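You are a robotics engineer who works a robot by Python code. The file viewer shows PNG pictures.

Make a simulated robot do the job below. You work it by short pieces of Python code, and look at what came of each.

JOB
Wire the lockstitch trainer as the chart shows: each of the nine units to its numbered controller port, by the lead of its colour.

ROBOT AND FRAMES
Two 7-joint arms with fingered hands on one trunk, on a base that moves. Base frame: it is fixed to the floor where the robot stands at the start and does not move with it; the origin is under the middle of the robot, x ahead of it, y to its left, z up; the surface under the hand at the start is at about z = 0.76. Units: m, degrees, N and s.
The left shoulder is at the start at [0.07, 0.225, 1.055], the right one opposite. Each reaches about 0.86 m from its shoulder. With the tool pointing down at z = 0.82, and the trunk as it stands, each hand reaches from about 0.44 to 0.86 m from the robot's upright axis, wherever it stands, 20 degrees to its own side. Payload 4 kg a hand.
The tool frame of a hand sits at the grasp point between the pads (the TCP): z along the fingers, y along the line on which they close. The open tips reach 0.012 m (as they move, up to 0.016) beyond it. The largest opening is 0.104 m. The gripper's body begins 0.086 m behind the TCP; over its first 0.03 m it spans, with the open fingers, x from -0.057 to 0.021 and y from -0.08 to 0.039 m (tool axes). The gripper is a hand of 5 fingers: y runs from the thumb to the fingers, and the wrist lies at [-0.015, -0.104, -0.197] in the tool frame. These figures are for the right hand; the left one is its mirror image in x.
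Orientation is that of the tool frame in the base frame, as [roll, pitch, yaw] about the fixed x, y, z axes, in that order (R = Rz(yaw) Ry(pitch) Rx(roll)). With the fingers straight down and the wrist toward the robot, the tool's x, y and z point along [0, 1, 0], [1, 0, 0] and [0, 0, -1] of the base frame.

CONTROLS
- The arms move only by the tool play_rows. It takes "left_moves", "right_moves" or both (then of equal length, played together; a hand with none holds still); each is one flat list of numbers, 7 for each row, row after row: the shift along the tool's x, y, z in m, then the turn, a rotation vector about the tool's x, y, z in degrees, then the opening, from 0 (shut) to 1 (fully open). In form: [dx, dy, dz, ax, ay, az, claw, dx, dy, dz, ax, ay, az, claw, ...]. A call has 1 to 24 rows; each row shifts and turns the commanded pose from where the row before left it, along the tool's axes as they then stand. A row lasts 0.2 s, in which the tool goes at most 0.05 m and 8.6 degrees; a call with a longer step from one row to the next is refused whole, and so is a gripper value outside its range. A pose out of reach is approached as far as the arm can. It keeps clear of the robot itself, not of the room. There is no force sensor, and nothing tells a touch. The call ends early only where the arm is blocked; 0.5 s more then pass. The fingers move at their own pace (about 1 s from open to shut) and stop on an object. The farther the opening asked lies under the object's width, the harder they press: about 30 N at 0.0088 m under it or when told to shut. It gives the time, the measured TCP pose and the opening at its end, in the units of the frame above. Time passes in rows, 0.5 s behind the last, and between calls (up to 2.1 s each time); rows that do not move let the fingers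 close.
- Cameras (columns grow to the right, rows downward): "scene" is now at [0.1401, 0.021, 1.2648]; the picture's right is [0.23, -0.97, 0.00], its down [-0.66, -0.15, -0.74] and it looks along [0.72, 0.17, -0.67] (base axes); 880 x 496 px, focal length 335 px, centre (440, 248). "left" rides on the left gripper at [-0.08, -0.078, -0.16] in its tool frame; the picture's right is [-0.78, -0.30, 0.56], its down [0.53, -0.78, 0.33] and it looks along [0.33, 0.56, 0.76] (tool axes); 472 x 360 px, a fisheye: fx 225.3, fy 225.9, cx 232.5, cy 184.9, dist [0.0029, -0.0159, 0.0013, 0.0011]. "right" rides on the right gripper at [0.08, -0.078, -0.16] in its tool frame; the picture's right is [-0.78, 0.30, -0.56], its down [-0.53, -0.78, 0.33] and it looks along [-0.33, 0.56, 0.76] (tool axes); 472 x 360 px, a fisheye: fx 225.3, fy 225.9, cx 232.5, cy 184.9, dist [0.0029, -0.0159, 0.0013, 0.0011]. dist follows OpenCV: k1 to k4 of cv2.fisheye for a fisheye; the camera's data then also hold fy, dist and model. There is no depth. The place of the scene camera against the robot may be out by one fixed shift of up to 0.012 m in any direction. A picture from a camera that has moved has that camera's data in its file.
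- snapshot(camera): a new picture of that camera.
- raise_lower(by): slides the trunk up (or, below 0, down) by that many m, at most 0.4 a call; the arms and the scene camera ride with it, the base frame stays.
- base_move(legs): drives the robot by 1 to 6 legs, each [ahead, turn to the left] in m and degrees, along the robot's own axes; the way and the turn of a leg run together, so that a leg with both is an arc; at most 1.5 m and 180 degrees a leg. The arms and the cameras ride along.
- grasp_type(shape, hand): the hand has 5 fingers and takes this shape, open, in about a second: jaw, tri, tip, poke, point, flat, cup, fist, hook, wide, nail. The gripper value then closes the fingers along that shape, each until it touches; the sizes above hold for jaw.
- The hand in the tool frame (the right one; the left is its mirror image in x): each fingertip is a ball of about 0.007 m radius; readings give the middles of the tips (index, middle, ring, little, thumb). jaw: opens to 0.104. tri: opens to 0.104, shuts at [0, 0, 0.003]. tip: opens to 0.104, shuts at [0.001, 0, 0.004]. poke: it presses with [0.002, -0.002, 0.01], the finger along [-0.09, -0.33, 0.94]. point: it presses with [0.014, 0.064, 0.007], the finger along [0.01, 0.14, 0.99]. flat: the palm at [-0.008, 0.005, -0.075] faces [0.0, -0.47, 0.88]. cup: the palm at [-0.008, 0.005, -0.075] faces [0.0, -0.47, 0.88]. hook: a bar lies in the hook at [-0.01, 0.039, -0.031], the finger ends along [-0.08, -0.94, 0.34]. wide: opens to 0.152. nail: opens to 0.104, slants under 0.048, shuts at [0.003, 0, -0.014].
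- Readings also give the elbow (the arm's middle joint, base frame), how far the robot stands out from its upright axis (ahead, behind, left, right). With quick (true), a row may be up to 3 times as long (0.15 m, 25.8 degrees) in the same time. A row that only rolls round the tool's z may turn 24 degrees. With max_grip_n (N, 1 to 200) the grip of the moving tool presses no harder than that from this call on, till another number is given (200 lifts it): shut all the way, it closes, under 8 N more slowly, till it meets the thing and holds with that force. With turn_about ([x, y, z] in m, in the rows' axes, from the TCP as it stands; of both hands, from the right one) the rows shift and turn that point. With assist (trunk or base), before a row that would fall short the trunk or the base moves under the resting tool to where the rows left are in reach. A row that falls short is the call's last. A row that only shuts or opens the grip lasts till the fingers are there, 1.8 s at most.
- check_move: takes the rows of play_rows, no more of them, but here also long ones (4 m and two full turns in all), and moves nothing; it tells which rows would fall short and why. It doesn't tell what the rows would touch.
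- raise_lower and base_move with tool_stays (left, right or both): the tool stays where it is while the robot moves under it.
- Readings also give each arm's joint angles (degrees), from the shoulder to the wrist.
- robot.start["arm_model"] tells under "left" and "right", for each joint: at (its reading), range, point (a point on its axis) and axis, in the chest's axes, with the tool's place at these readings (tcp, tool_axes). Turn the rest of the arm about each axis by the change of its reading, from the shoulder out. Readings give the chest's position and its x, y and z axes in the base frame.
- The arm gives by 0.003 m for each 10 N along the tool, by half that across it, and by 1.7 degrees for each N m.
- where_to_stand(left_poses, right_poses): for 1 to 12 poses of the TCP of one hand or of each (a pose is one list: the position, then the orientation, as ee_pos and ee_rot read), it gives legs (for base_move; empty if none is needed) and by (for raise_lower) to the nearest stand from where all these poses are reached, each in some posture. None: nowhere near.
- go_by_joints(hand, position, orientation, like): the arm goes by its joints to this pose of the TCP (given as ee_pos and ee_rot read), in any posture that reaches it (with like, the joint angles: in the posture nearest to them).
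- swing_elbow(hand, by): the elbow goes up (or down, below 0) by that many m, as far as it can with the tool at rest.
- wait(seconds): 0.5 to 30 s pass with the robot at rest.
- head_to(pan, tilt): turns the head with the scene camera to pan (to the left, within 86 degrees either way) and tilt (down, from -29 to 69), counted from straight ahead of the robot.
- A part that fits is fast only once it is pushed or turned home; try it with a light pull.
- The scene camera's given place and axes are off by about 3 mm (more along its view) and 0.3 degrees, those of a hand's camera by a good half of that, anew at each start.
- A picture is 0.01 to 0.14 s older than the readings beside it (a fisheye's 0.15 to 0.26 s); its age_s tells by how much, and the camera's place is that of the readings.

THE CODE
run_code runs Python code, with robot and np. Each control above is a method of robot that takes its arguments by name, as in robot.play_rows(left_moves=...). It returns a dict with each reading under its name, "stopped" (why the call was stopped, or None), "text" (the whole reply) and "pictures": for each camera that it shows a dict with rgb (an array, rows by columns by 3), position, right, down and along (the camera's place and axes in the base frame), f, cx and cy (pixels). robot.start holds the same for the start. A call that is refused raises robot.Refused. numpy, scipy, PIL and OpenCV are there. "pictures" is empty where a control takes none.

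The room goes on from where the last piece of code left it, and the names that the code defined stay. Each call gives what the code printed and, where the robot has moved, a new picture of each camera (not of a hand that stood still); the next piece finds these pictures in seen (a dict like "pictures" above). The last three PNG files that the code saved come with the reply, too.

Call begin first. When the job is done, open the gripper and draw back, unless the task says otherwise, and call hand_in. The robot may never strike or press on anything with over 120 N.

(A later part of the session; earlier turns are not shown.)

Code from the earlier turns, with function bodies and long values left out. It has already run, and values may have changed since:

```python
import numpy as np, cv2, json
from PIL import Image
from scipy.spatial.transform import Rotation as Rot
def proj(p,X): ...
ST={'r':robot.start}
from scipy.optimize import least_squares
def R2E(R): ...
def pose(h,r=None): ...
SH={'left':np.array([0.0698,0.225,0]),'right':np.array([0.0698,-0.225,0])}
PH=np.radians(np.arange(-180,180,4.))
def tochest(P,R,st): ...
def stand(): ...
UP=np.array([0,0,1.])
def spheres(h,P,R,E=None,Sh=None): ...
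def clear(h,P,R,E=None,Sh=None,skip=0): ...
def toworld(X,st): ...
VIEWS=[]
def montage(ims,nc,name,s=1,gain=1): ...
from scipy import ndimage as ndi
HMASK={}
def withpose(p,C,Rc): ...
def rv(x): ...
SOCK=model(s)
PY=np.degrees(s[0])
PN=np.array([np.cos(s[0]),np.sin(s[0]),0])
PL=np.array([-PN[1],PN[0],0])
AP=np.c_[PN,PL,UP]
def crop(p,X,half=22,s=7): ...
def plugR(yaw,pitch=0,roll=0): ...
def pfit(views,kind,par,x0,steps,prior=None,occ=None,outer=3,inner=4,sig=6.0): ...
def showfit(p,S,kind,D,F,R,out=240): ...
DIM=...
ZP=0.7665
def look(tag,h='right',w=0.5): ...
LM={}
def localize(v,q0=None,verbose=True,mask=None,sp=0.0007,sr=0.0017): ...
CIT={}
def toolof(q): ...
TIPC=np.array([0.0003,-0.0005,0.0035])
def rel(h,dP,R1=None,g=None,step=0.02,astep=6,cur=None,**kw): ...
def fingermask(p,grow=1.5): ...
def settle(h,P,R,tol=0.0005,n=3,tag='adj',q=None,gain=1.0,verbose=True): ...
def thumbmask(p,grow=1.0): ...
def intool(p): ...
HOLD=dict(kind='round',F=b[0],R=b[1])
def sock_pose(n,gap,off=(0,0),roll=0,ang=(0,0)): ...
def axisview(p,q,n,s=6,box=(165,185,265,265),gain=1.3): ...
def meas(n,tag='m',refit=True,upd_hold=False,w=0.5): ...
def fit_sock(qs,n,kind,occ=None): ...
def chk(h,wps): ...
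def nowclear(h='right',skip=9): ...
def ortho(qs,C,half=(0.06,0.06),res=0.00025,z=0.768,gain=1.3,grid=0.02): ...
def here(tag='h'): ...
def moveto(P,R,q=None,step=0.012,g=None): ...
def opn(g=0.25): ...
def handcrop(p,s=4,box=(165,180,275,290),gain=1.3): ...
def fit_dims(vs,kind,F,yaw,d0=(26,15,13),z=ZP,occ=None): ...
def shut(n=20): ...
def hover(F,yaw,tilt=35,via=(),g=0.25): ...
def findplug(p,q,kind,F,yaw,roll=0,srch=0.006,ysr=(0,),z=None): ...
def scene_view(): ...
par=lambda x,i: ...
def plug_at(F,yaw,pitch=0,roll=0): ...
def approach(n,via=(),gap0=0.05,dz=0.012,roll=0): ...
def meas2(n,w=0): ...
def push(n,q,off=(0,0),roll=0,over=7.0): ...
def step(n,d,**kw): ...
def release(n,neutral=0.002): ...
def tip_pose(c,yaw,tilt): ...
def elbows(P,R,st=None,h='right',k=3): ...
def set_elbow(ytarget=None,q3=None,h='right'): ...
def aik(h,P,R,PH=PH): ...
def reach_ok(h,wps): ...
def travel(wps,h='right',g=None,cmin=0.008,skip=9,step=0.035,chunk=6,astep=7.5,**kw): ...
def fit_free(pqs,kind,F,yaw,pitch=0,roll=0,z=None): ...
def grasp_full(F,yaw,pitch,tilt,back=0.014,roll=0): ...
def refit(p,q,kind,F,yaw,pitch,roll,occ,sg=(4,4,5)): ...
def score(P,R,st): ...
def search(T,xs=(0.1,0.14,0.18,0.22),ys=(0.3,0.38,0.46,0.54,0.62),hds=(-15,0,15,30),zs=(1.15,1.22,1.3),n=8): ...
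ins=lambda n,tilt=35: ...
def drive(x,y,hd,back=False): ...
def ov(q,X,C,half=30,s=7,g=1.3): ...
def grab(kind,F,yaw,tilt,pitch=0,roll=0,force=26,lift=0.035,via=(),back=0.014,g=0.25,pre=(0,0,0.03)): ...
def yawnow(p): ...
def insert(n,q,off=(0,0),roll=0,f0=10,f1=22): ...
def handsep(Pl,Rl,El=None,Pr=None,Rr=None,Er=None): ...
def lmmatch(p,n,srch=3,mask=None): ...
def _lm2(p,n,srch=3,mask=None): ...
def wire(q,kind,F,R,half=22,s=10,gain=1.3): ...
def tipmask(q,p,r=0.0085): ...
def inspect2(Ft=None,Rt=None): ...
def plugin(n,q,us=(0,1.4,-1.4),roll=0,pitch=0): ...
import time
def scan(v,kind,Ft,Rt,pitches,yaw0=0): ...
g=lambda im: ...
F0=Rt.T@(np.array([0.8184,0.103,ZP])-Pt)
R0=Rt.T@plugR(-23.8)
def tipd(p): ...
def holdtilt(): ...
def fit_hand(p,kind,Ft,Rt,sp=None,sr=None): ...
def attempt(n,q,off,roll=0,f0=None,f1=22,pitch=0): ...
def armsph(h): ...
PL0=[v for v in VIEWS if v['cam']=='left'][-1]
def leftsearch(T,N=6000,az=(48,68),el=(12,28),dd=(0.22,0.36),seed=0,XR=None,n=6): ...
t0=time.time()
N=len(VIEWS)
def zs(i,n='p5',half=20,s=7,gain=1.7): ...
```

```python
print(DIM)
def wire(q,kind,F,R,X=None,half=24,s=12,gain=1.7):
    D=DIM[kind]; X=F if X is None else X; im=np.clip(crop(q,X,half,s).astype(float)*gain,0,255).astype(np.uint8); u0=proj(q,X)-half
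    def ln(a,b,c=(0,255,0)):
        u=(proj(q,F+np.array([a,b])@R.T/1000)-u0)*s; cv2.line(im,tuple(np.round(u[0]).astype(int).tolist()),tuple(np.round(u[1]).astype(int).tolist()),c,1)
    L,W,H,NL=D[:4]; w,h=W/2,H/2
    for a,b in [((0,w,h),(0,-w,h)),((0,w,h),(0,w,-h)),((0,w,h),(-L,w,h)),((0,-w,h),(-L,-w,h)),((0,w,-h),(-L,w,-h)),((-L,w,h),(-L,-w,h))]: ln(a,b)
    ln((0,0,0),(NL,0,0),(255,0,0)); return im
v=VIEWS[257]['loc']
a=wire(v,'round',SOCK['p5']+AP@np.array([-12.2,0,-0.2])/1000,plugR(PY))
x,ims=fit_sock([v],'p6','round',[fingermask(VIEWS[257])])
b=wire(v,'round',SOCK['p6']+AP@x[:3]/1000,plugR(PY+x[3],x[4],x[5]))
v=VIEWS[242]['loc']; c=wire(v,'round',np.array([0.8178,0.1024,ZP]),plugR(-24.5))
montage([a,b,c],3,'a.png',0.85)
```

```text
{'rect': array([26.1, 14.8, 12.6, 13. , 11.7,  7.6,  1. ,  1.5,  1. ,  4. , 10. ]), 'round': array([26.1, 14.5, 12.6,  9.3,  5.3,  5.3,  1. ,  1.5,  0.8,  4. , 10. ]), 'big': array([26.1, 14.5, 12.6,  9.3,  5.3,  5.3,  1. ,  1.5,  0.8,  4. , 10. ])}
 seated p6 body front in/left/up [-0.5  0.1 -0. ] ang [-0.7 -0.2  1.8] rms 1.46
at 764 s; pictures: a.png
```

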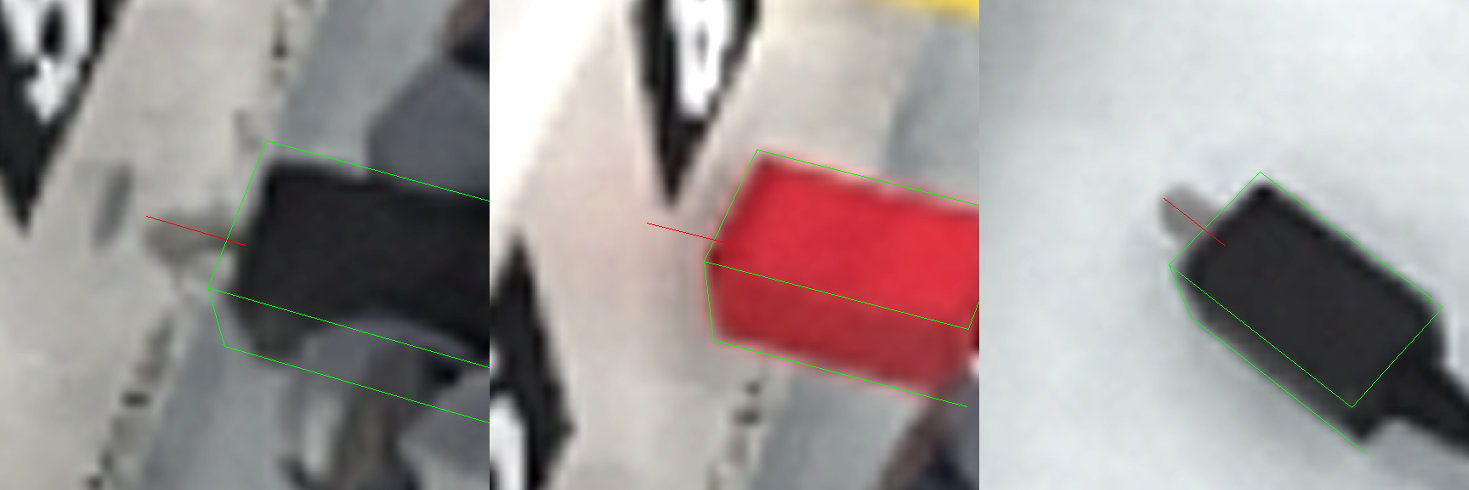

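```python
def _fit_hand(p,kind,Ft,Rt,sp=(1.5,1.5,0.7),sr=(2,5,4),occ=None,verbose=True):
    q=intool(p); piv=np.array([-0.014,0,0.002])
    def par(x,i):
        R=Rt@rv(np.radians(x[3:])); return DIM[kind],Ft+Rt@(piv+x[:3]/1000)-R@piv,R
    sg=np.r_[sp,sr]
    if occ is None: occ=fingermask(p) if HOLD.get('dark') else thumbmask(p)
    x,sd,rms,Ss=pfit([q],kind,par,np.zeros(6),[.2,.2,.4,1,1,.6],prior=lambda x:x/sg,occ=[occ])
    if verbose: print(' in hand d',np.round(x,1),'sd',np.round(sd,1),'rms',rms)
    D,F,R=par(x,0); return F,R,showfit(q,Ss[0],kind,D,F,R)
HOLD['dark']=True
ims=[]; ims2=[]
for i in (246,247,248,252,257,283):
    v=VIEWS[i]; c=_fit_hand(v,'round',F0,R0,(1.5,1.0,0.12),(0.3,0.3,4)); ims.append(wire(intool(v),'round',c[0],c[1],X=F0,half=24,s=7)); ims2.append(c[2])
montage(ims,3,'a.png',1.2); montage(ims2,6,'b.png')
```

```text
in hand d [ 0.2 -0.2  0.   0.1  0.1  0.5] sd [0.1 0.1 0.1 0.3 0.3 0.5] rms 1.09
 in hand d [ 0.1  0.4 -0.   0.1  0.1  2.5] sd [0.1 0.1 0.1 0.3 0.3 0.4] rms 1.15
 in hand d [ 0.4  0.3 -0.  -0.  -0.   1.6] sd [0.1 0.1 0.1 0.3 0.3 0.4] rms 1.18
 in hand d [ 1.2 -0.5  0.  -0.  -0.   0.3] sd [0.1 0.1 0.1 0.3 0.3 0.4] rms 1.41
 in hand d [ 0.7 -0.9  0.   0.  -0.   4.4] sd [0.1 0.1 0.1 0.3 0.3 0.4] rms 1.45
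 in hand d [ 0.3 -0.2 -0.   0.1 -0.1 -2.6] sd [0.1 0.1 0.1 0.3 0.3 0.4] rms 1.48
at 764 s; pictures: a.png, b.png
```

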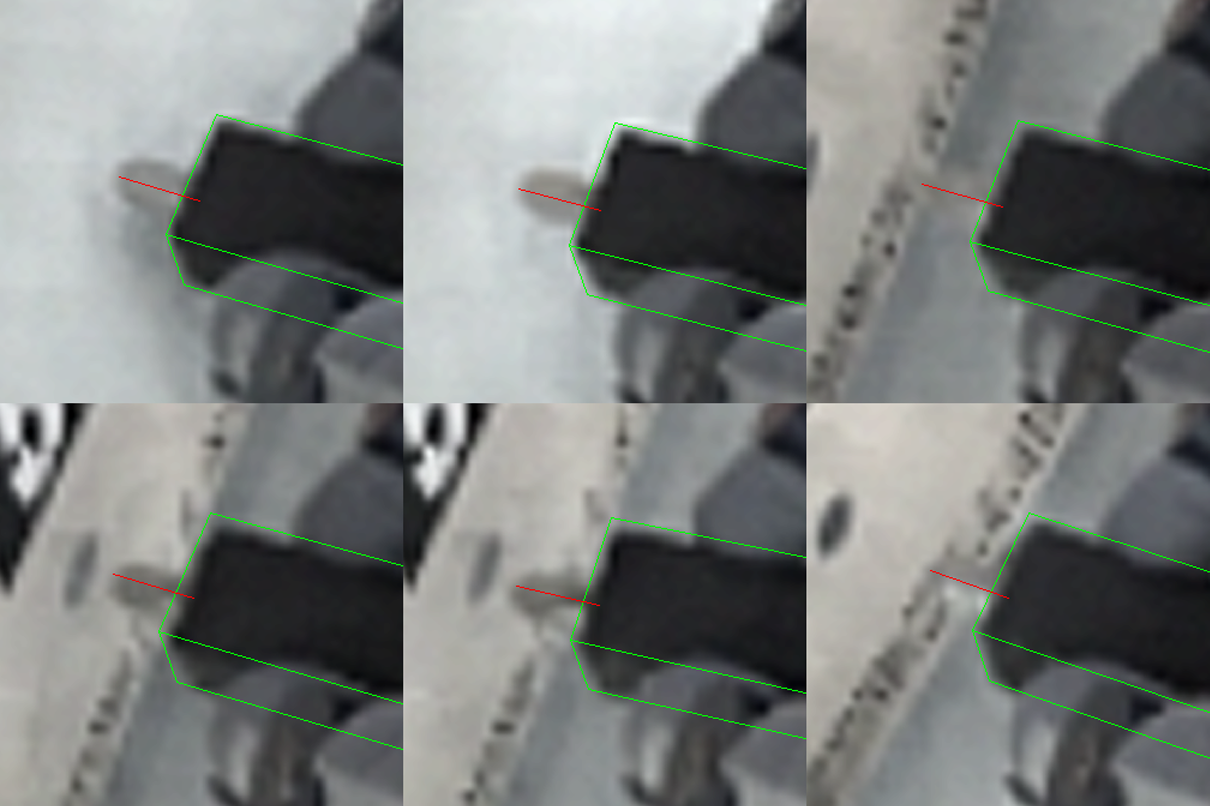

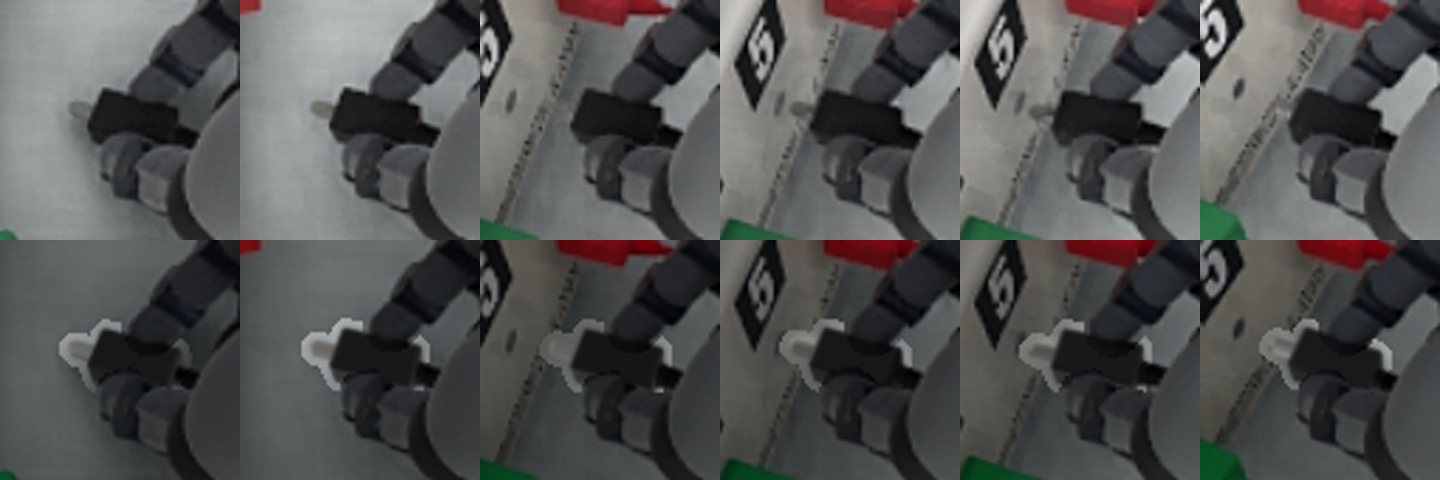

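```python
def edgepts(kind):
    L,W,H,NL=DIM[kind][:4]; w,h=W/2,H/2; E=[]
    for x in np.arange(-2,-25,-1.2): E.append(((x,-w,h),(1,0,0),0))
    for y in np.arange(-w+1.6,w-1,1.1): E.append(((0,y,h),(0,1,0),1))
    for z in np.arange(-h+2.5,h-2,2.): E.append(((0,w,z),(0,0,1),2))
    for x in np.arange(-2,-25,-1.2): E.append(((x,w,-h),(1,0,0),3))
    for y in (-w+1.6,-w+2.7,-w+3.8): E.append(((-L,y,h),(0,1,0),4))
    return np.array([e[0] for e in E],float)/1000,np.array([e[1] for e in E],float),np.array([e[2] for e in E])
def edgemeas(q,img,occ,kind,F,R,rng=2.0):
    X,T,G=edgepts(kind); u=proj(q,F+X@R.T); t=proj(q,F+(X+T*0.001)@R.T)-u; t/=np.linalg.norm(t,axis=1,keepdims=True); n=t[:,::-1]*[1,-1]
    n*=np.sign(((u-proj(q,F-R[:,0]*0.013))*n).sum(1))[:,None]
    s=np.arange(-rng-1,rng+1.01,0.25); U=u[:,None,None]+n[:,None,None]*s[None,:,None,None]+t[:,None,None]*np.array([-0.6,0,0.6])[None,None,:,None]
    U=U.reshape(len(u),-1,2).astype(np.float32); pr=cv2.remap(img,U[...,0],U[...,1],cv2.INTER_CUBIC).reshape(len(u),len(s),3,3).mean(2)
    oc=cv2.remap(occ.astype(np.uint8),U[...,0],U[...,1],cv2.INTER_NEAREST).reshape(len(u),len(s),3).max(2)[:,np.abs(s)<=1.5].any(1)
    d=pr[:,s>=1.25].mean(1)-pr[:,s<=-1.25].mean(1); con=np.linalg.norm(d,axis=1); g=np.diff(np.einsum('isc,ic->is',pr,d/(con[:,None]+1e-6)),axis=1); sm=(s[1:]+s[:-1])/2
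    g=ndi.gaussian_filter1d(g,1.5,axis=1); gi=np.where(np.abs(sm)<=rng,g,-9); k=gi.argmax(1); pk=gi.max(1)
    wt=np.maximum(g-0.45*pk[:,None],0)*(np.abs(sm[None]-sm[k][:,None])<1.4); off=(wt*sm).sum(1)/(wt.sum(1)+1e-9)
    w=np.clip(con/25,0,1)*(~oc)*(pk>0.8); return u,n,off,w,G
def edgeimg(p): return p['rgb'].astype(np.float32)
def edgeref(p,kind,F,R):
    u,n,off,w,G=edgemeas(intool(p),edgeimg(p),fingermask(p,0.5),kind,F,R); b=np.zeros(5)
    for g in range(5):
        m=(G==g)&(w>0.3)
        if m.any(): b[g]=np.median(off[m])
    return b
def etrack(p,kind,Ft,Rt,bias,axis=2,sg=(2.5,1.0,5),show=False):
    q=intool(p); img=edgeimg(p); occ=fingermask(p,0.5); piv=np.array([-0.014,0,0.002]); X,T,G=edgepts(kind); x=np.zeros(3)
    def par(x):
        R=Rt@rv(np.radians(np.eye(3)[axis]*x[2])); return Ft+Rt@(piv+np.r_[x[:2],0]/1000)-R@piv,R
    for it in range(4):
        u,n,off,w,G=edgemeas(q,img,occ,kind,*par(x),rng=2.5 if it==0 else 1.6); tg=u+n*(off-bias[G])[:,None]
        def f(x):
            F,R=par(x); r=((proj(q,F+X@R.T)-tg)*n).sum(1)/0.3*w; return np.r_[r/(1+r**2/2)**0.35,x/sg]
        x=least_squares(f,x,x_scale=[.3,.3,1]).x
    F,R=par(x); res=((proj(q,F+X@R.T)-tg)*n).sum(1); rms=float(np.sqrt((w*res**2).sum()/(w.sum()+1e-6)))
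    im=None
    if show:
        im=wire(q,kind,F,R,X=Ft-Rt[:,0]*0.008,half=26,s=6,gain=1.5); u0=proj(q,Ft-Rt[:,0]*0.008)-26
        for a,b in zip(u+n*off[:,None],w):
            if b>0.2: cv2.circle(im,tuple(np.round((a-u0)*6).astype(int).tolist()),1,(255,255,0),-1)
    return F,R,x,rms,w.sum(),im
Fr,Rr,_=_fit_hand(VIEWS[247],'round',F0,R0,(1.5,1.0,0.12),(0.3,0.3,4)); bias=edgeref(VIEWS[247],'round',Fr,Rr); print(np.round(bias,2))
ims=[]
for i in list(range(246,284)):
    v=VIEWS[i]; o=etrack(v,'round',Fr,Rr,bias,show=True); t=np.array(v['tips']); 
    P,R=toolof(v['loc']); tip=AP.T@(P+R@(o[0]+o[1][:,0]*0.0093)-SOCK['p5'])*1000
    print(i,v['tag'],np.round(o[2],1),'rms %.2f n %.0f'%(o[3],o[4]),'skew %.1f'%((t[0]-t[4])@Rr[:,0]*1000),np.round(tip,1))
    if i in (246,247,252,257,259,261,262,283): ims.append(o[5])
montage(ims,4,'a.png')
```

```text
in hand d [ 0.1  0.4 -0.   0.1  0.1  2.5] sd [0.1 0.1 0.1 0.3 0.3 0.4] rms 1.15
[-0.66 -0.59 -0.77 -0.44 -0.14]
246 closed [ 0.4 -0.7 -2.6] rms 0.17 n 26 skew -0.5 [-36.5 -11.4 -38.8]
247 lift [-0.   0.1 -0.9] rms 0.16 n 26 skew 0.2 [-37.1 -10.1 -20.4]
248 pre [-0.1  0.1 -1.7] rms 0.17 n 26 skew 0.2 [-13.9  -1.7   0.8]
249 adj [ 0.   0.  -1.5] rms 0.17 n 26 skew -0.3 [-6.3 -0.6 -1.6]
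250 adj [ 0.4 -0.6 -2.2] rms 0.32 n 25 skew -0.3 [-4.5 -0.6 -0.9]
251 adj [ 0.4 -0.5 -2.4] rms 0.22 n 25 skew -0.3 [-3.5  0.3 -0.6]
252 adj [ 0.5 -0.6 -1.8] rms 0.36 n 25 skew -0.3 [-3.5 -0.9 -1. ]
253 adj [ 0.4 -0.6 -2.1] rms 0.21 n 25 skew -0.3 [-4.4 -0.6 -1.3]
254 m [ 0.4 -0.5 -2.4] rms 0.27 n 25 skew -0.3 [-3.2 -0.9 -0.3]
255 pre [ 0.3 -0.5 -2.4] rms 0.44 n 26 skew -0.3 [-2.5  0.1 -1. ]
256 adj [ 0.3 -0.5 -2.7] rms 0.18 n 26 skew -0.3 [-5.3 -0.8 -0.8]
257 adj [ 0.3 -1.3  2.6] rms 0.16 n 24 skew -0.2 [-3.8  0.9 -1.1]
258 m [ 0.2 -1.3  3.2] rms 0.17 n 24 skew -0.2 [-2.2  1.  -0.4]
259 m [ 0.2 -0.4 -1.1] rms 0.17 n 25 skew 0.4 [-0.1  0.9 -0.2]
260 m [-0.1 -0.7 -3. ] rms 0.33 n 25 skew -0.5 [ 1.7 -0.6 -0.4]
261 m [-0.5 -0.9 -0.5] rms 0.18 n 25 skew -0.5 [ 2.6 -1.  -1.5]
262 pre [ 0.1 -0.7 -3. ] rms 0.22 n 25 skew 1.6 [-6.8 -0.9 -1.1]
263 adj [ 0.2 -0.7 -3.4] rms 0.22 n 25 skew 1.6 [-5.6 -1.8 -2.4]
264 adj [-0.2 -0.4 -2.3] rms 0.22 n 26 skew 0.6 [-5.2 -1.1 -6.7]
265 adj [-0.2 -0.3 -2.5] rms 0.21 n 26 skew 0.6 [-5.2 -3.4 -5.2]
266 adj [-0.2 -0.3 -2.6] rms 0.21 n 26 skew 0.6 [-4.7 -2.5 -6.1]
267 m [ 0.  -0.6 -3.1] rms 0.24 n 26 skew 0.1 [-2.4 -3.9 -6.6]
268 m [ 0.  -0.6 -3.2] rms 0.24 n 26 skew 0.1 [-0.9 -3.1 -6.4]
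269 m [-0.3 -0.7 -2.4] rms 0.19 n 26 skew 1.0 [ 0.2 -2.  -5.6]
270 m [-1.6 -0.5  3. ] rms 0.21 n 25 skew 3.2 [ 0.4 -1.1 -4.2]
271 m [-1.9 -0.3  2.3] rms 0.20 n 24 skew 1.8 [ 0.6 -1.4 -4.2]
272 m [-2.5 -0.4  2.4] rms 0.20 n 26 skew 1.9 [ 0.5 -1.3 -4.7]
273 pre [ 0.9 -0.4 -9.6] rms 0.30 n 25 skew -3.0 [-8.1 -4.3 -7.7]
274 adj [ 0.2 -0.5 -6. ] rms 0.29 n 25 skew -1.1 [-7.  -2.2 -3.5]
275 adj [-0.5 -0.4 -0.5] rms 0.22 n 26 skew 0.6 [-3.5  4.4  2.9]
276 adj [-0.  -0.4 -2.3] rms 0.26 n 25 skew -0.9 [-4.3  3.3  2.7]
277 m [-0.  -0.3 -2.5] rms 0.27 n 25 skew -0.9 [-1.8  3.   3.9]
278 m [-0.  -0.3 -2.5] rms 0.24 n 25 skew -0.9 [-0.8  3.1  2.8]
279 m [-0.6 -0.3 -1.6] rms 0.17 n 26 skew 1.6 [0.4 3.5 3.7]
280 m [-1.9 -0.3  9.2] rms 0.41 n 26 skew 3.4 [-0.2  7.9  3.5]
281 m [-2.  -0.5  9.5] rms 0.21 n 26 skew 5.5 [0.1 7.1 2.1]
282 pre [ 0.6 -0.6 -8.6] rms 0.26 n 25 skew -1.6 [-5.9  1.3  3. ]
283 x [ 0.  -0.5 -4.8] rms 0.49 n 26 skew 1.3 [-14.9   2.5   3.1]
at 764 s; pictures: a.png
```

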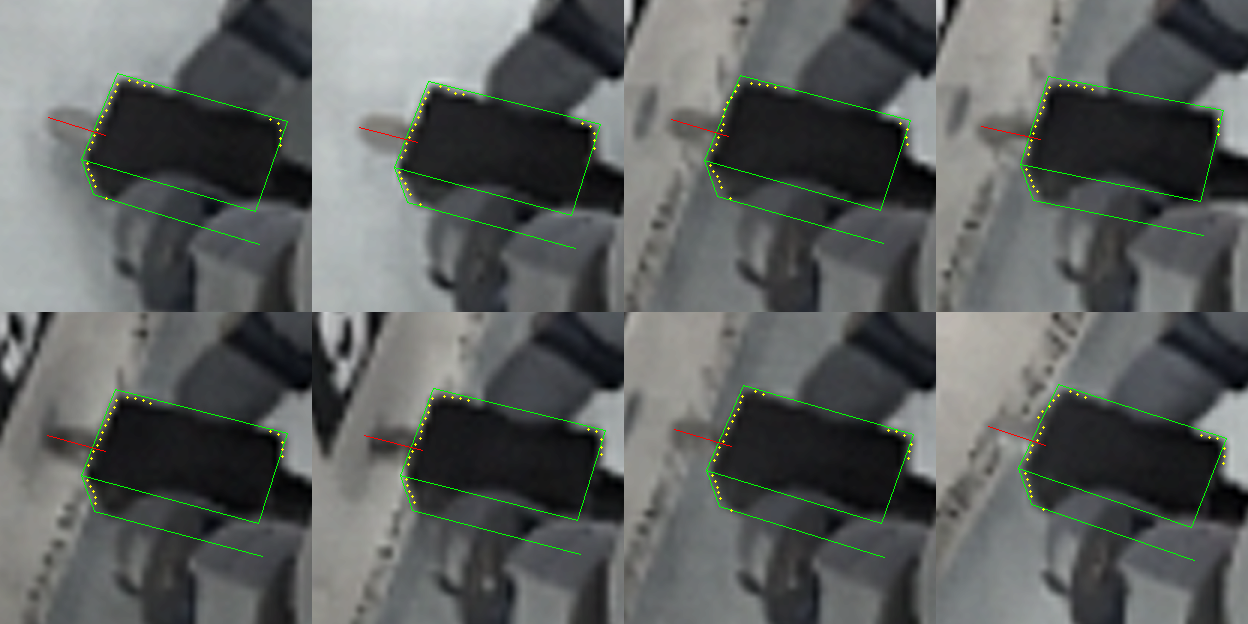

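```python
HOLD.update(F=Fr,R=Rr,Fr=Fr,Rr=Rr,bias=bias,f0=12)
def NLm(): return DIM[HOLD['kind']][3]/1000
def tipof(q,n,F,R):
    P,Rt=toolof(q); return AP.T@(P+Rt@(F+R[:,0]*NLm())-SOCK[n])*1000
def track(p,axis=2,update=True,show=False):
    F,R,x,rms,nw,im=etrack(p,HOLD['kind'],HOLD['F'],HOLD['R'],HOLD['bias'],axis,show=show)
    if update: HOLD.update(F=F,R=R)
    a=Rot.from_matrix(HOLD['Rr'].T@R).as_rotvec(degrees=True); piv=np.array([-0.014,0,0.002]); s=HOLD['Rr'].T@(F+R@piv-HOLD['Fr']-HOLD['Rr']@piv)*1000
    return F,R,dict(slip=np.round(s[:2],1).tolist(),pitchup=round(-a[1],1),yaw=round(a[2],1),rms=round(rms,2),n=round(nw),skew=round(tipd(p),1)),im
def servo(n,gap,off,q=None,tol=0.6,nit=4,pitch=0,roll=0,rot=True):
    for i in range(nit+1):
        if q is None: p,q=here('adj')
        else: p=VIEWS[-1]
        F,R,inf,_=track(p); e=tipof(q,n,F,R); er=np.array([-gap,off[0],off[1]])-e
        P1,R1=sock_pose(n,gap/1000,np.array(off)/1000,roll,(0,pitch)); cur=toolof(q); da=np.degrees(Rot.from_matrix(R1@cur[1].T).magnitude())
        dorot=rot and da>3.0 and i<2
        if i==nit or (np.linalg.norm(er[1:])<tol and abs(er[0])<1.3 and not dorot): break
        if dorot: rel('right',P1-cur[0],R1,cur=cur,step=0.01)
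        else: rel('right',AP@er/1000*0.9,step=0.01)
        q=None
    print('  servo tip',np.round(e,1),'ang %.1f'%da,inf); return p,q,e
def attempt(n,q,off,roll=0,f0=None,f1=22,pitch=0):
    NL=DIM[HOLD['kind']][3]; f0=f0 or HOLD.get('f0',12); off=np.array(off)*1000
    p,q,e=servo(n,5,off,q,1.5,2,pitch,roll); p,q,e=servo(n,2.2,off,q,0.55,4,pitch,roll,rot=False)
    F0,R0=HOLD['F'],HOLD['R']; c=e[0]; ims=[axisview(p,q,n,3)]; last=c; res='stall'; e0=e1=e; log=[]; hard=False
    gap=lambda p:(p['tips'][0][1]-p['tips'][4][1])*1000; g0=gap(p)
    for k in range(20):
        st=2.0 if not hard else (3.5 if last<NL-3 else 2.2)
        cor=np.clip((off-(e1 if e1[0]<0 else e0)[1:])*0.6,-0.8,0.8)
        rel('right',AP@np.r_[st,cor]/1000,step=0.0015,max_grip_n=f1 if hard else f0); c+=st
        p=look('m','right',0); q=localize(p,verbose=False,mask=fingermask(p).astype(np.uint8)); F,R,inf,_=track(p); e0=tipof(q,n,F0,R0); e1=tipof(q,n,F,R)
        ims.append(axisview(p,q,n,3)); log.append('%.0f:%.1f/%.1f(%.1f,%.1f)y%.0f'%(c,e0[0],e1[0],e1[1],e1[2],inf['yaw']))
        if not hard:
            if e1[0]>2.5: hard=True
            elif (c>4.5 and e1[0]<1.2) or c>10: res='blocked'; break
        if e1[0]>NL-1.2 and c-e0[0]>5 and e1[0]-last<0.6: res='ok'; break
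        if c-e0[0]>11 or e0[0]-e1[0]>4.5 or gap(p)<g0-5: break
        last=e1[0]
    print(' ',res,' '.join(log),inf)
    HOLD['c']=c; d0=e1[0]
    if res=='ok':
        F0,R0=F,R; back=c-e0[0]+4.5; rel('right',-PN*back/1000,step=0.002); HOLD['c']-=back; h0=e0[0]
        p,q=here('m'); F,R,inf,_=track(p); e1=tipof(q,n,F,R); h1=h0+tipof(q,n,F0,R0)[0]-d0; ims.append(axisview(p,q,n,3))
        print(' pull: cmd %.1f hand %.1f plug %.1f (was %.1f)'%(HOLD['c'],h1,e1[0],d0))
        HOLD['neutral']=(h1-HOLD['c'])/1000
        if not(e1[0]>d0-1.3 and e1[0]>NL-1.6): res='loose'
    montage(ims[:1]+ims[1:][-4:],5,'b.png',0.9); return res
rel('right',np.zeros(3),max_grip_n=12)
p,q=here('pre'); print(track(p)[2])
plugin('p5',q,us=(0,))
```

```text
{'slip': [-0.8, -0.1], 'pitchup': np.float64(-0.0), 'yaw': np.float64(-1.3), 'rms': 0.87, 'n': 25, 'skew': 1.8}
try 0
  servo tip [-6.2  0.8  0.1] ang 1.4 {'slip': [-1.0, -0.0], 'pitchup': np.float64(-0.0), 'yaw': np.float64(-0.1), 'rms': 0.26, 'n': 25, 'skew': -0.1}
  servo tip [-1.8  0.1 -0.4] ang 0.6 {'slip': [-0.3, -0.6], 'pitchup': np.float64(-0.0), 'yaw': np.float64(-0.8), 'rms': 0.23, 'n': 25, 'skew': 1.1}
  stall 0:-1.8/-1.8(0.1,-0.3)y-1 2:1.0/0.8(-0.8,-0.5)y1 4:3.2/2.2(-0.2,0.7)y3 6:3.6/2.4(-0.1,0.8)y3 8:4.5/3.2(-0.4,0.3)y2 12:7.2/4.7(-0.2,0.2)y5 {'slip': [-2.6, -2.2], 'pitchup': np.float64(0.0), 'yaw': np.float64(4.8), 'rms': 0.14, 'n': 23, 'skew': -0.5}
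RESULT p5 stall
at 774 s; pictures: scene, right, b.png
```

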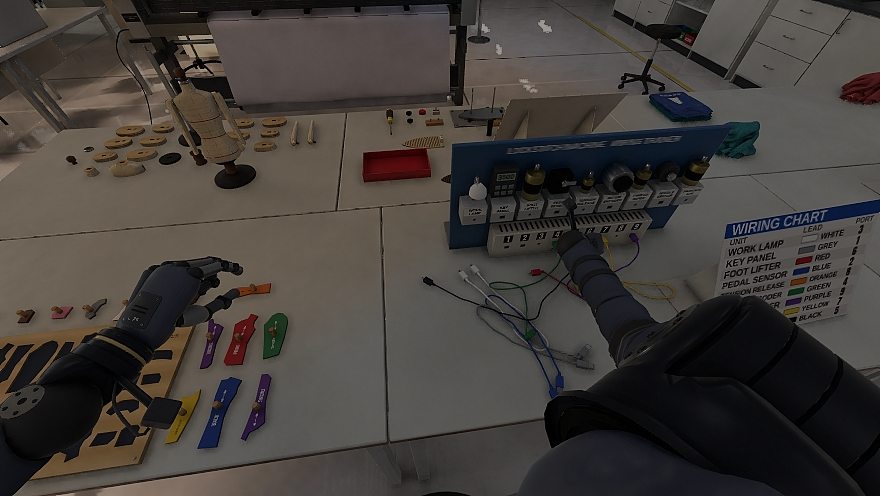

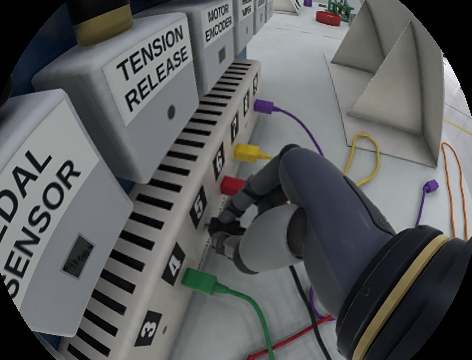

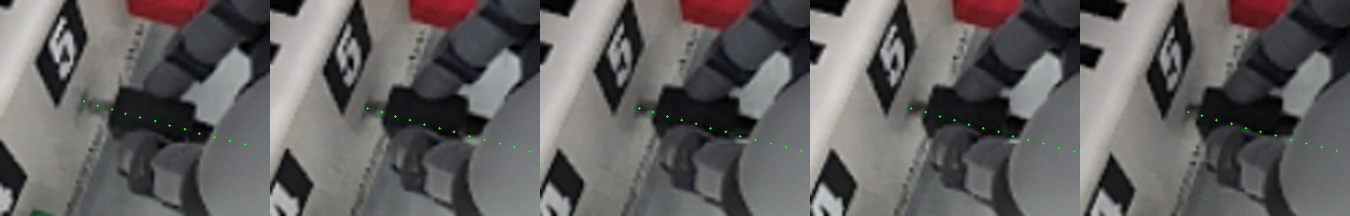

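```python
print(VIEWS[-1]['tips'],TIPC)
rel('right',-PN*0.0035,step=0.002); opn(0.22); p,q=here('re')
x,ims=fit_sock([q],'p5','round',[fingermask(p)])
P,R=toolof(q); t=np.array(p['tips']); print('tips in/left/up',np.round((P+t[[0,4]]@R.T-SOCK['p5'])@AP*1000,1))
Image.fromarray(np.hstack([axisview(p,q,'p5',6),ims[0]])).save('a.png')
```

```text
[[0.0011, 0.009, 0.0037], [-0.008, -0.0031, -0.0586], [-0.0251, -0.004, -0.0656], [-0.0377, -0.0048, -0.0702], [-0.0008, -0.0107, 0.0034]] [ 0.0003 -0.0005  0.0035]
 seated p5 body front in/left/up [-4.7 -0.4 -0. ] ang [1.2 0.3 2. ] rms 1.49
tips in/left/up [[-16.5 -19.6   1.9]
 [-17.   18.6   2.9]]
at 776 s; pictures: scene, right, a.png
```

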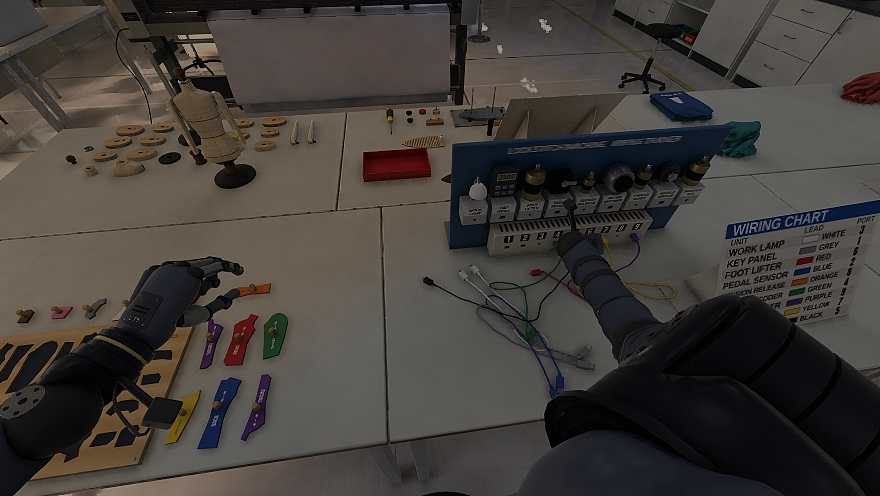

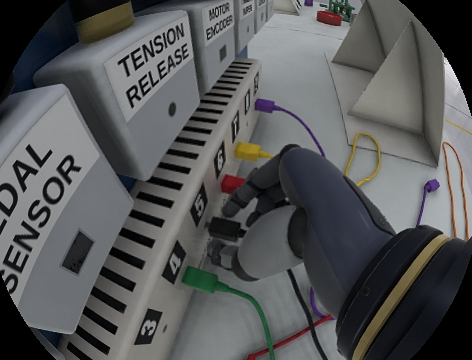

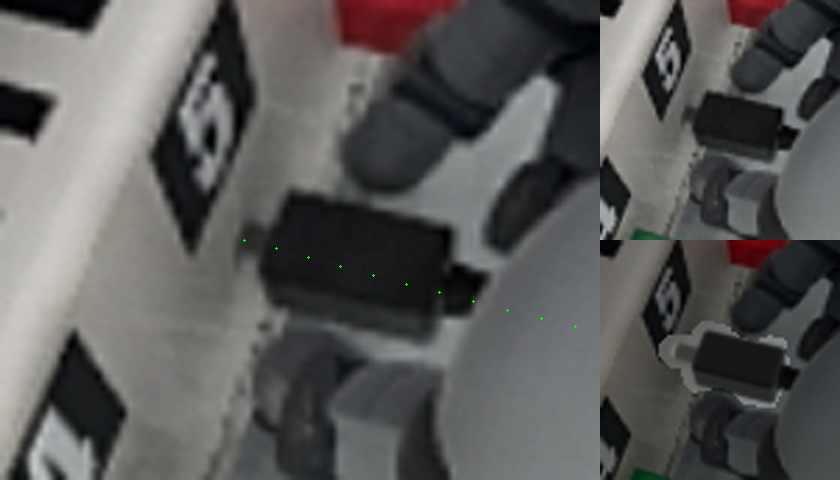

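```python
def rehome(n,p,q,x,force=22,back=15.5,up=-0.8):
    kind=HOLD['kind']; NL=DIM[kind][3]; P,R=toolof(q)
    c=SOCK[n]+AP@np.array([x[0]-back,x[1],up])/1000; q=settle('right',c-R@TIPC,R,q=q,tol=0.0008,n=2,verbose=False,gain=0.9)
    shut(force); p,q=here('closed'); Pt,Rt=toolof(q); F=SOCK[n]+AP@x[:3]/1000
    HOLD.update(F=Rt.T@(F-Pt),R=Rt.T@plugR(PY+x[3],x[4],x[5])); HOLD.update(Fr=HOLD['F'],Rr=HOLD['R']); F0,R0,inf,_=track(p)
    e0=e1=tipof(q,n,F0,R0); c=last=e0[0]; log=['start %.1f'%c]; ims=[axisview(p,q,n,3)]; res='stall'; gap=lambda p:(p['tips'][0][1]-p['tips'][4][1])*1000; g0=gap(p); o=e0[1:].copy()
    for k in range(14):
        st=3.2 if last<NL-3 else 2.2; cor=np.clip((o-e0[1:])*0.6,-0.8,0.8)
        rel('right',AP@np.r_[st,cor]/1000,step=0.0015); c+=st
        p=look('m','right',0); q=localize(p,verbose=False,mask=fingermask(p).astype(np.uint8)); F,R,inf,_=track(p); e0=tipof(q,n,F0,R0); e1=tipof(q,n,F,R)
        ims.append(axisview(p,q,n,3)); log.append('%.0f:%.1f/%.1f(%.1f,%.1f)g%.0f'%(c,e0[0],e1[0],e1[1],e1[2],gap(p)))
        if e1[0]>NL-1.2 and c-e0[0]>5 and e1[0]-last<0.6: res='ok'; break
        if c-e0[0]>11 or e0[0]-e1[0]>5.5 or gap(p)<g0-5: break
        last=e1[0]
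    print(' ',res,' '.join(log),inf); d0=e1[0]; HOLD['c']=c; HOLD['neutral']=(e0[0]-c)/1000
    if res=='ok':
        F0,R0=F,R; back=c-e0[0]+4.5; rel('right',-PN*back/1000,step=0.002); HOLD['c']-=back; h0=e0[0]
        p,q=here('m'); F,R,inf,_=track(p); e1=tipof(q,n,F,R); h1=h0+tipof(q,n,F0,R0)[0]-d0; ims.append(axisview(p,q,n,3))
        print(' pull: cmd %.1f hand %.1f plug %.1f (was %.1f)'%(HOLD['c'],h1,e1[0],d0)); HOLD['neutral']=(h1-HOLD['c'])/1000
        if not(e1[0]>d0-1.3 and e1[0]>NL-1.6): res='loose'
    montage(ims[:1]+ims[1:][-4:],5,'b.png',0.9)
    if res=='ok': release(n,HOLD['neutral'])
    print('RESULT',n,res); return res
rehome('p5',p,q,x)
```

```text
shut w 0.0076 tips [0.0004 0.01   0.0035] [ 0.     -0.0133  0.0036]
  stall start 4.5 8:5.2/4.5(-0.2,-0.1)g23 11:6.3/4.6(-0.3,-0.4)g23 14:6.9/4.7(-0.0,-0.5)g22 17:8.1/5.4(0.1,-0.3)g22 21:10.6/5.9(-0.2,-0.3)g21 24:12.2/6.0(-0.4,-0.0)g21 {'slip': [-6.2, -0.3], 'pitchup': np.float64(0.0), 'yaw': np.float64(3.2), 'rms': 0.16, 'n': 24, 'skew': 5.5}
RESULT p5 stall
at 786 s; pictures: scene, right, b.png
```

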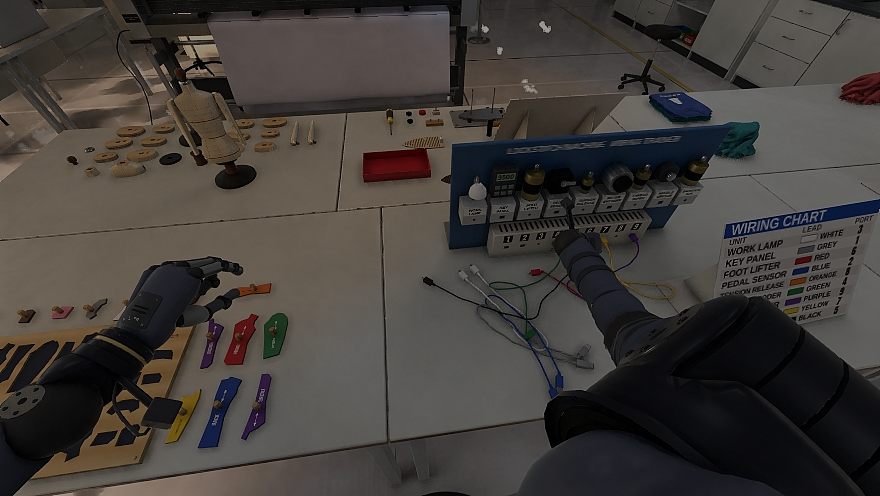

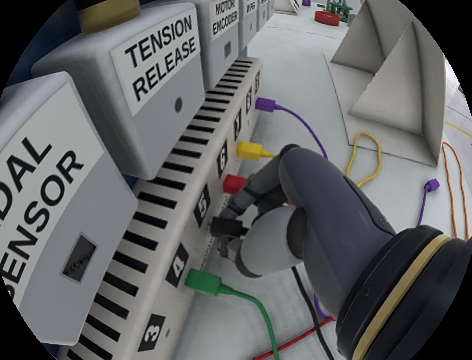

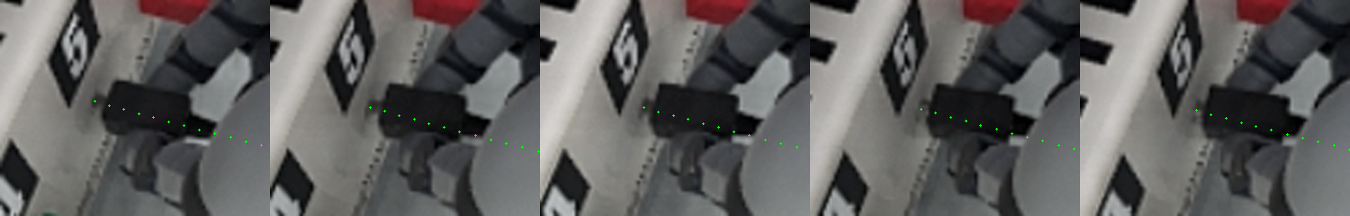

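```python
print(np.round(VIEWS[-1]['loc']['dx'][:3]*1000,1),VIEWS[-1]['tips'],ST['r']['robot x, y, heading'])
rel('right',-PN*0.011,step=0.003); opn(0.22); rel('right',-PN*0.008+UP*0.002); p,q=here('re'); print(np.round(q['dx'][:3]*1000,1),ST['r']['robot x, y, heading'])
x,ims=fit_sock([q],'p5','round',[fingermask(p)])
P,R=toolof(q); t=np.array(p['tips']); print('tips in/left/up',np.round((P+t[[0,4]]@R.T-SOCK['p5'])@AP*1000,1))
Image.fromarray(np.hstack([axisview(p,q,'p5',6),ims[0]])).save('a.png')
```

```text
[-1.1 -1.3 -0.3] [[0.0004, 0.01, 0.0035], [-0.0084, -0.0014, -0.059], [-0.025, -0.0038, -0.0662], [-0.0361, -0.0054, -0.0707], [-0.0069, -0.0111, 0.0011]] [0.085, 0.5143, 31.8]
[ 0.6 -1.  -0.7] [0.085, 0.5143, 31.8]
 seated p5 body front in/left/up [-2.3 -0.1  0.1] ang [ 0.8 -2.6 -1.6] rms 1.59
tips in/left/up [[-20.6 -15.8   1.2]
 [-21.   21.5   1.9]]
at 790 s; pictures: scene, right, a.png
```

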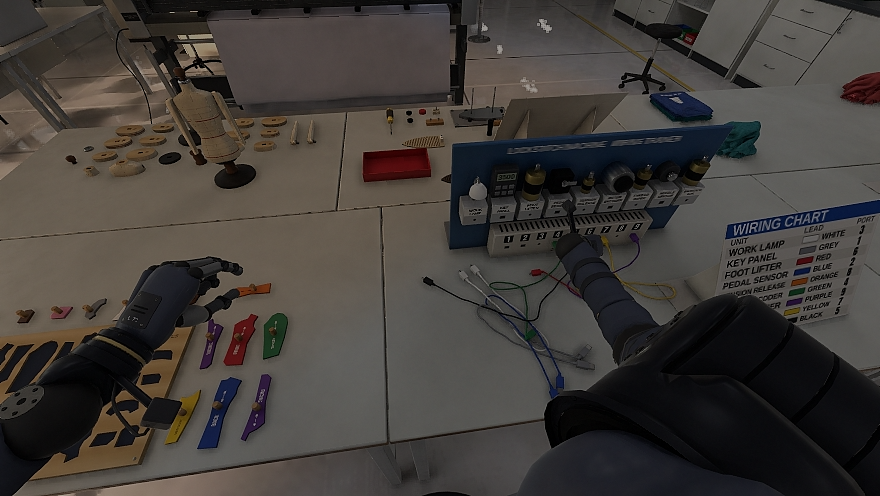

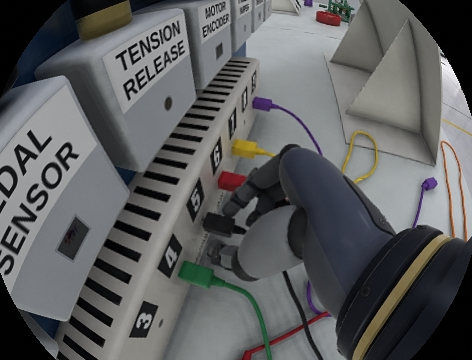

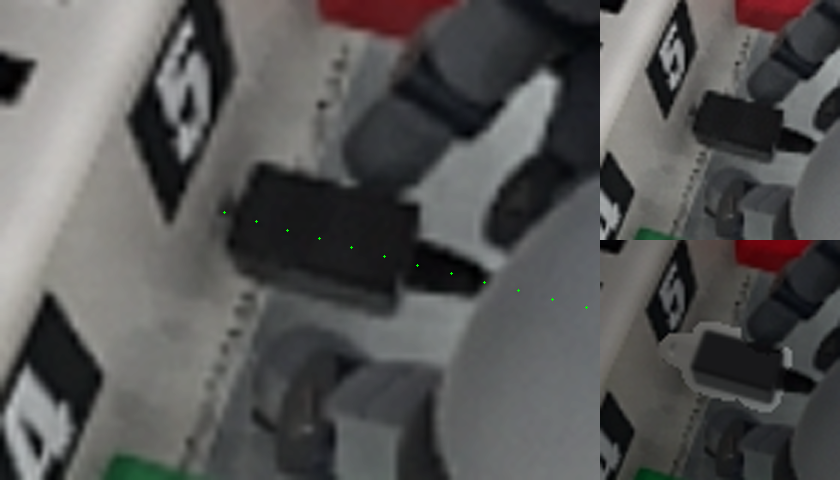

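```python
def seatdepth(p,q,n,x):
    """edge fit of a plug that is in socket n; returns body front depth in mm"""
    Pt,Rt=toolof(q); F=SOCK[n]+AP@x[:3]/1000
    Ft,R,xx,rms,nw,im=etrack(p,HOLD['kind'],Rt.T@(F-Pt),Rt.T@plugR(PY+x[3],0,0),HOLD['bias'],sg=(2.5,0.7,2),show=True)
    e=AP.T@(Pt+Rt@Ft-SOCK[n])*1000; return np.r_[e,x[3]+xx[2],0,0],im
def backpush(n,p,q,x,force=18,maxover=12,up=0.0):
    P,R=toolof(q); c=SOCK[n]+AP@np.array([x[0]-26-7.5,-1.0,up])/1000
    q=settle('right',c-R@TIPC,R,q=q,tol=0.0008,n=3,verbose=False,gain=0.9)
    shut(force); p,q=here('closed'); hp=lambda q:(toolof(q)[0]+toolof(q)[1]@TIPC-SOCK[n])@AP*1000
    h=hp(q); o=h[1:].copy(); c=h[0]; x,im=seatdepth(p,q,n,x); ims=[im]; log=[]; last=x[0]
    for k in range(10):
        cor=np.clip((o-h[1:])*0.6,-0.8,0.8); rel('right',AP@np.r_[2.2,cor]/1000,step=0.0015); c+=2.2
        p=look('m','right',0); q=localize(p,verbose=False,mask=fingermask(p).astype(np.uint8)); h=hp(q); x,im=seatdepth(p,q,n,x); ims.append(im); t=np.array(p['tips'])*1000
        print('  cmd %.1f hand'%c,np.round(h,1),'plug',np.round(x[:4],1),'tips',np.round(t[0]-t[4],1))
        if c-h[0]>maxover or (x[0]>-0.9 and x[0]-last<0.3 and c-h[0]>5) or h[0]-x[0]>-21: break
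        last=x[0]
    rel('right',-PN*(c-h[0]+3)/1000,step=0.003); opn(0.22); p,q=here('re'); x,im=fit_sock([q],n,HOLD['kind'],[fingermask(p)])
    montage(ims[:1]+ims[1:][-3:],4,'b.png'); Image.fromarray(np.hstack([axisview(p,q,n,6),im[0]])).save('a.png'); return p,q,x
p,q,x=backpush('p5',p,q,x)
```

```text
shut w 0.0 tips [0.0014 0.0043 0.0044] [-0.0002 -0.0113  0.0027]
  cmd -34.4 hand [-37.4  -1.6  -0. ] plug [-3.   0.3  0.1 -2.3] tips [ 1.6 15.6  1.7]
  cmd -32.2 hand [-35.5  -1.3   0.5] plug [-3.3  0.5  0.1 -2.6] tips [ 2.7 14.1  1.8]
  cmd -30.0 hand [-34.8  -1.9   0.2] plug [-3.2  0.4  0.1 -2.2] tips [ 2.2 14.8  0.9]
  cmd -27.8 hand [-33.8  -1.7   0.6] plug [-2.2  0.5  0.1 -2.8] tips [ 4.8 15.   0.5]
  cmd -25.6 hand [-31.6  -1.8   0.6] plug [-0.6  0.2  0.1 -1.3] tips [ 3.9 15.  -0.3]
  cmd -23.4 hand [-31.5  -2.5   1.6] plug [-0.3  0.6  0.1  0.6] tips [ 3.9 13.6  0.8]
 seated p5 body front in/left/up [0.6 0.2 0.3] ang [-1.4 -5.1 -7.6] rms 1.82
at 803 s; pictures: scene, right, b.png, a.png
```

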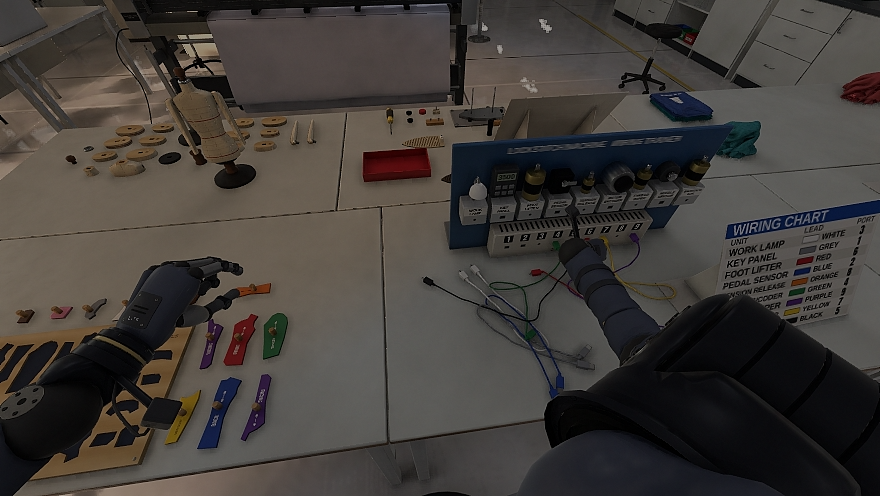

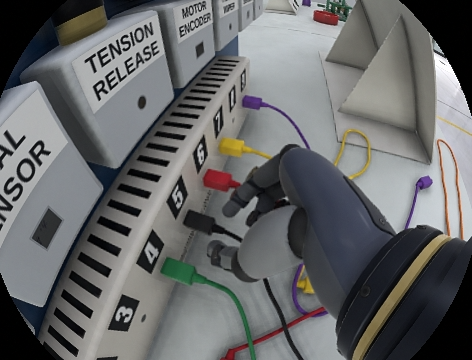

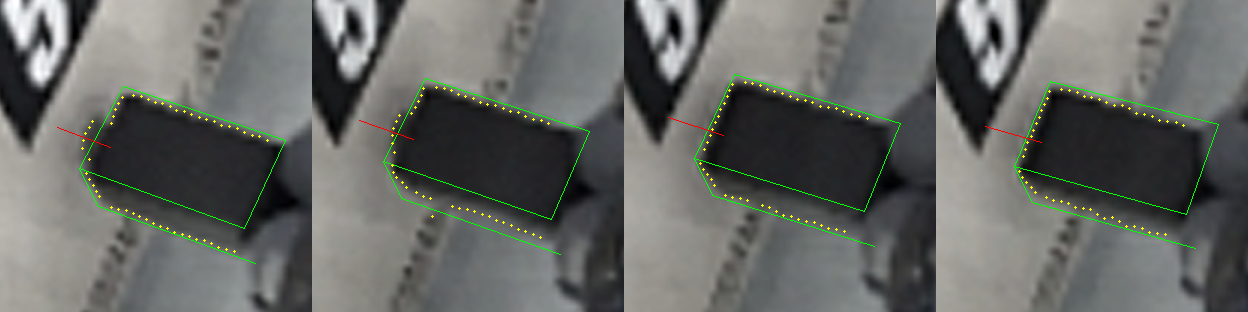

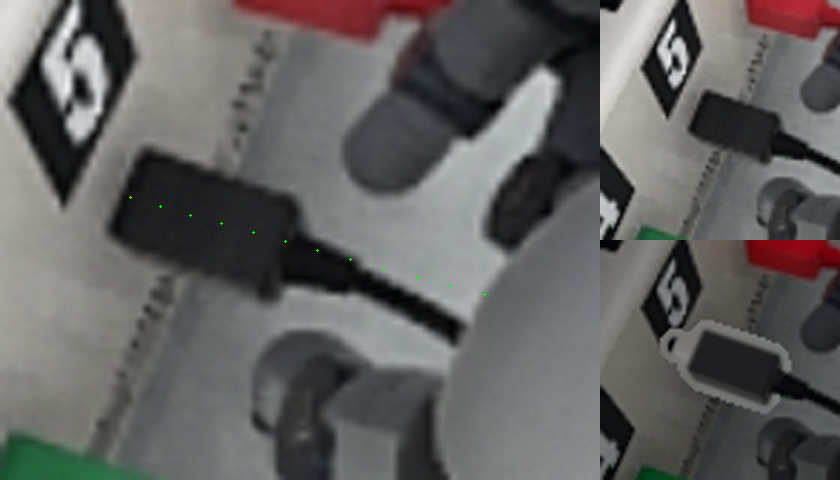

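```python
def pulltest(n,p,q,force=18,d=5.0):
    P,R=toolof(q); c=SOCK[n]+AP@np.array([-17,-1.0,0.3])/1000
    q=settle('right',c-R@TIPC,R,q=q,tol=0.001,n=2,verbose=False,gain=0.9); x0,_=seatdepth(VIEWS[-1],q,n,np.zeros(6))
    shut(force); rel('right',-PN*d/1000,step=0.0017); p,q=here('pull'); x1,im=seatdepth(p,q,n,x0); h=(toolof(q)[0]+toolof(q)[1]@TIPC-SOCK[n])@AP*1000
    print(' pull: before %.1f under pull %.1f, hand %.1f (cmd %.1f)'%(x0[0],x1[0],h[0],-17-d))
    release(n,max(h[0]+17+d,0)/1000); return x1[0]>-1.3
print(pulltest('p5',p,q))
```

```text
shut w 0.0116 tips [0.001  0.0088 0.0026] [-0.0006 -0.0157  0.0024]
 pull: before -0.5 under pull -0.3, hand -18.0 (cmd -22.0)
 seated p5 body front in/left/up [-0.2  0.3 -0.1] ang [-0.3 -0.3 -3.3] rms 1.59
True
at 815 s; pictures: scene, right, a.png
```

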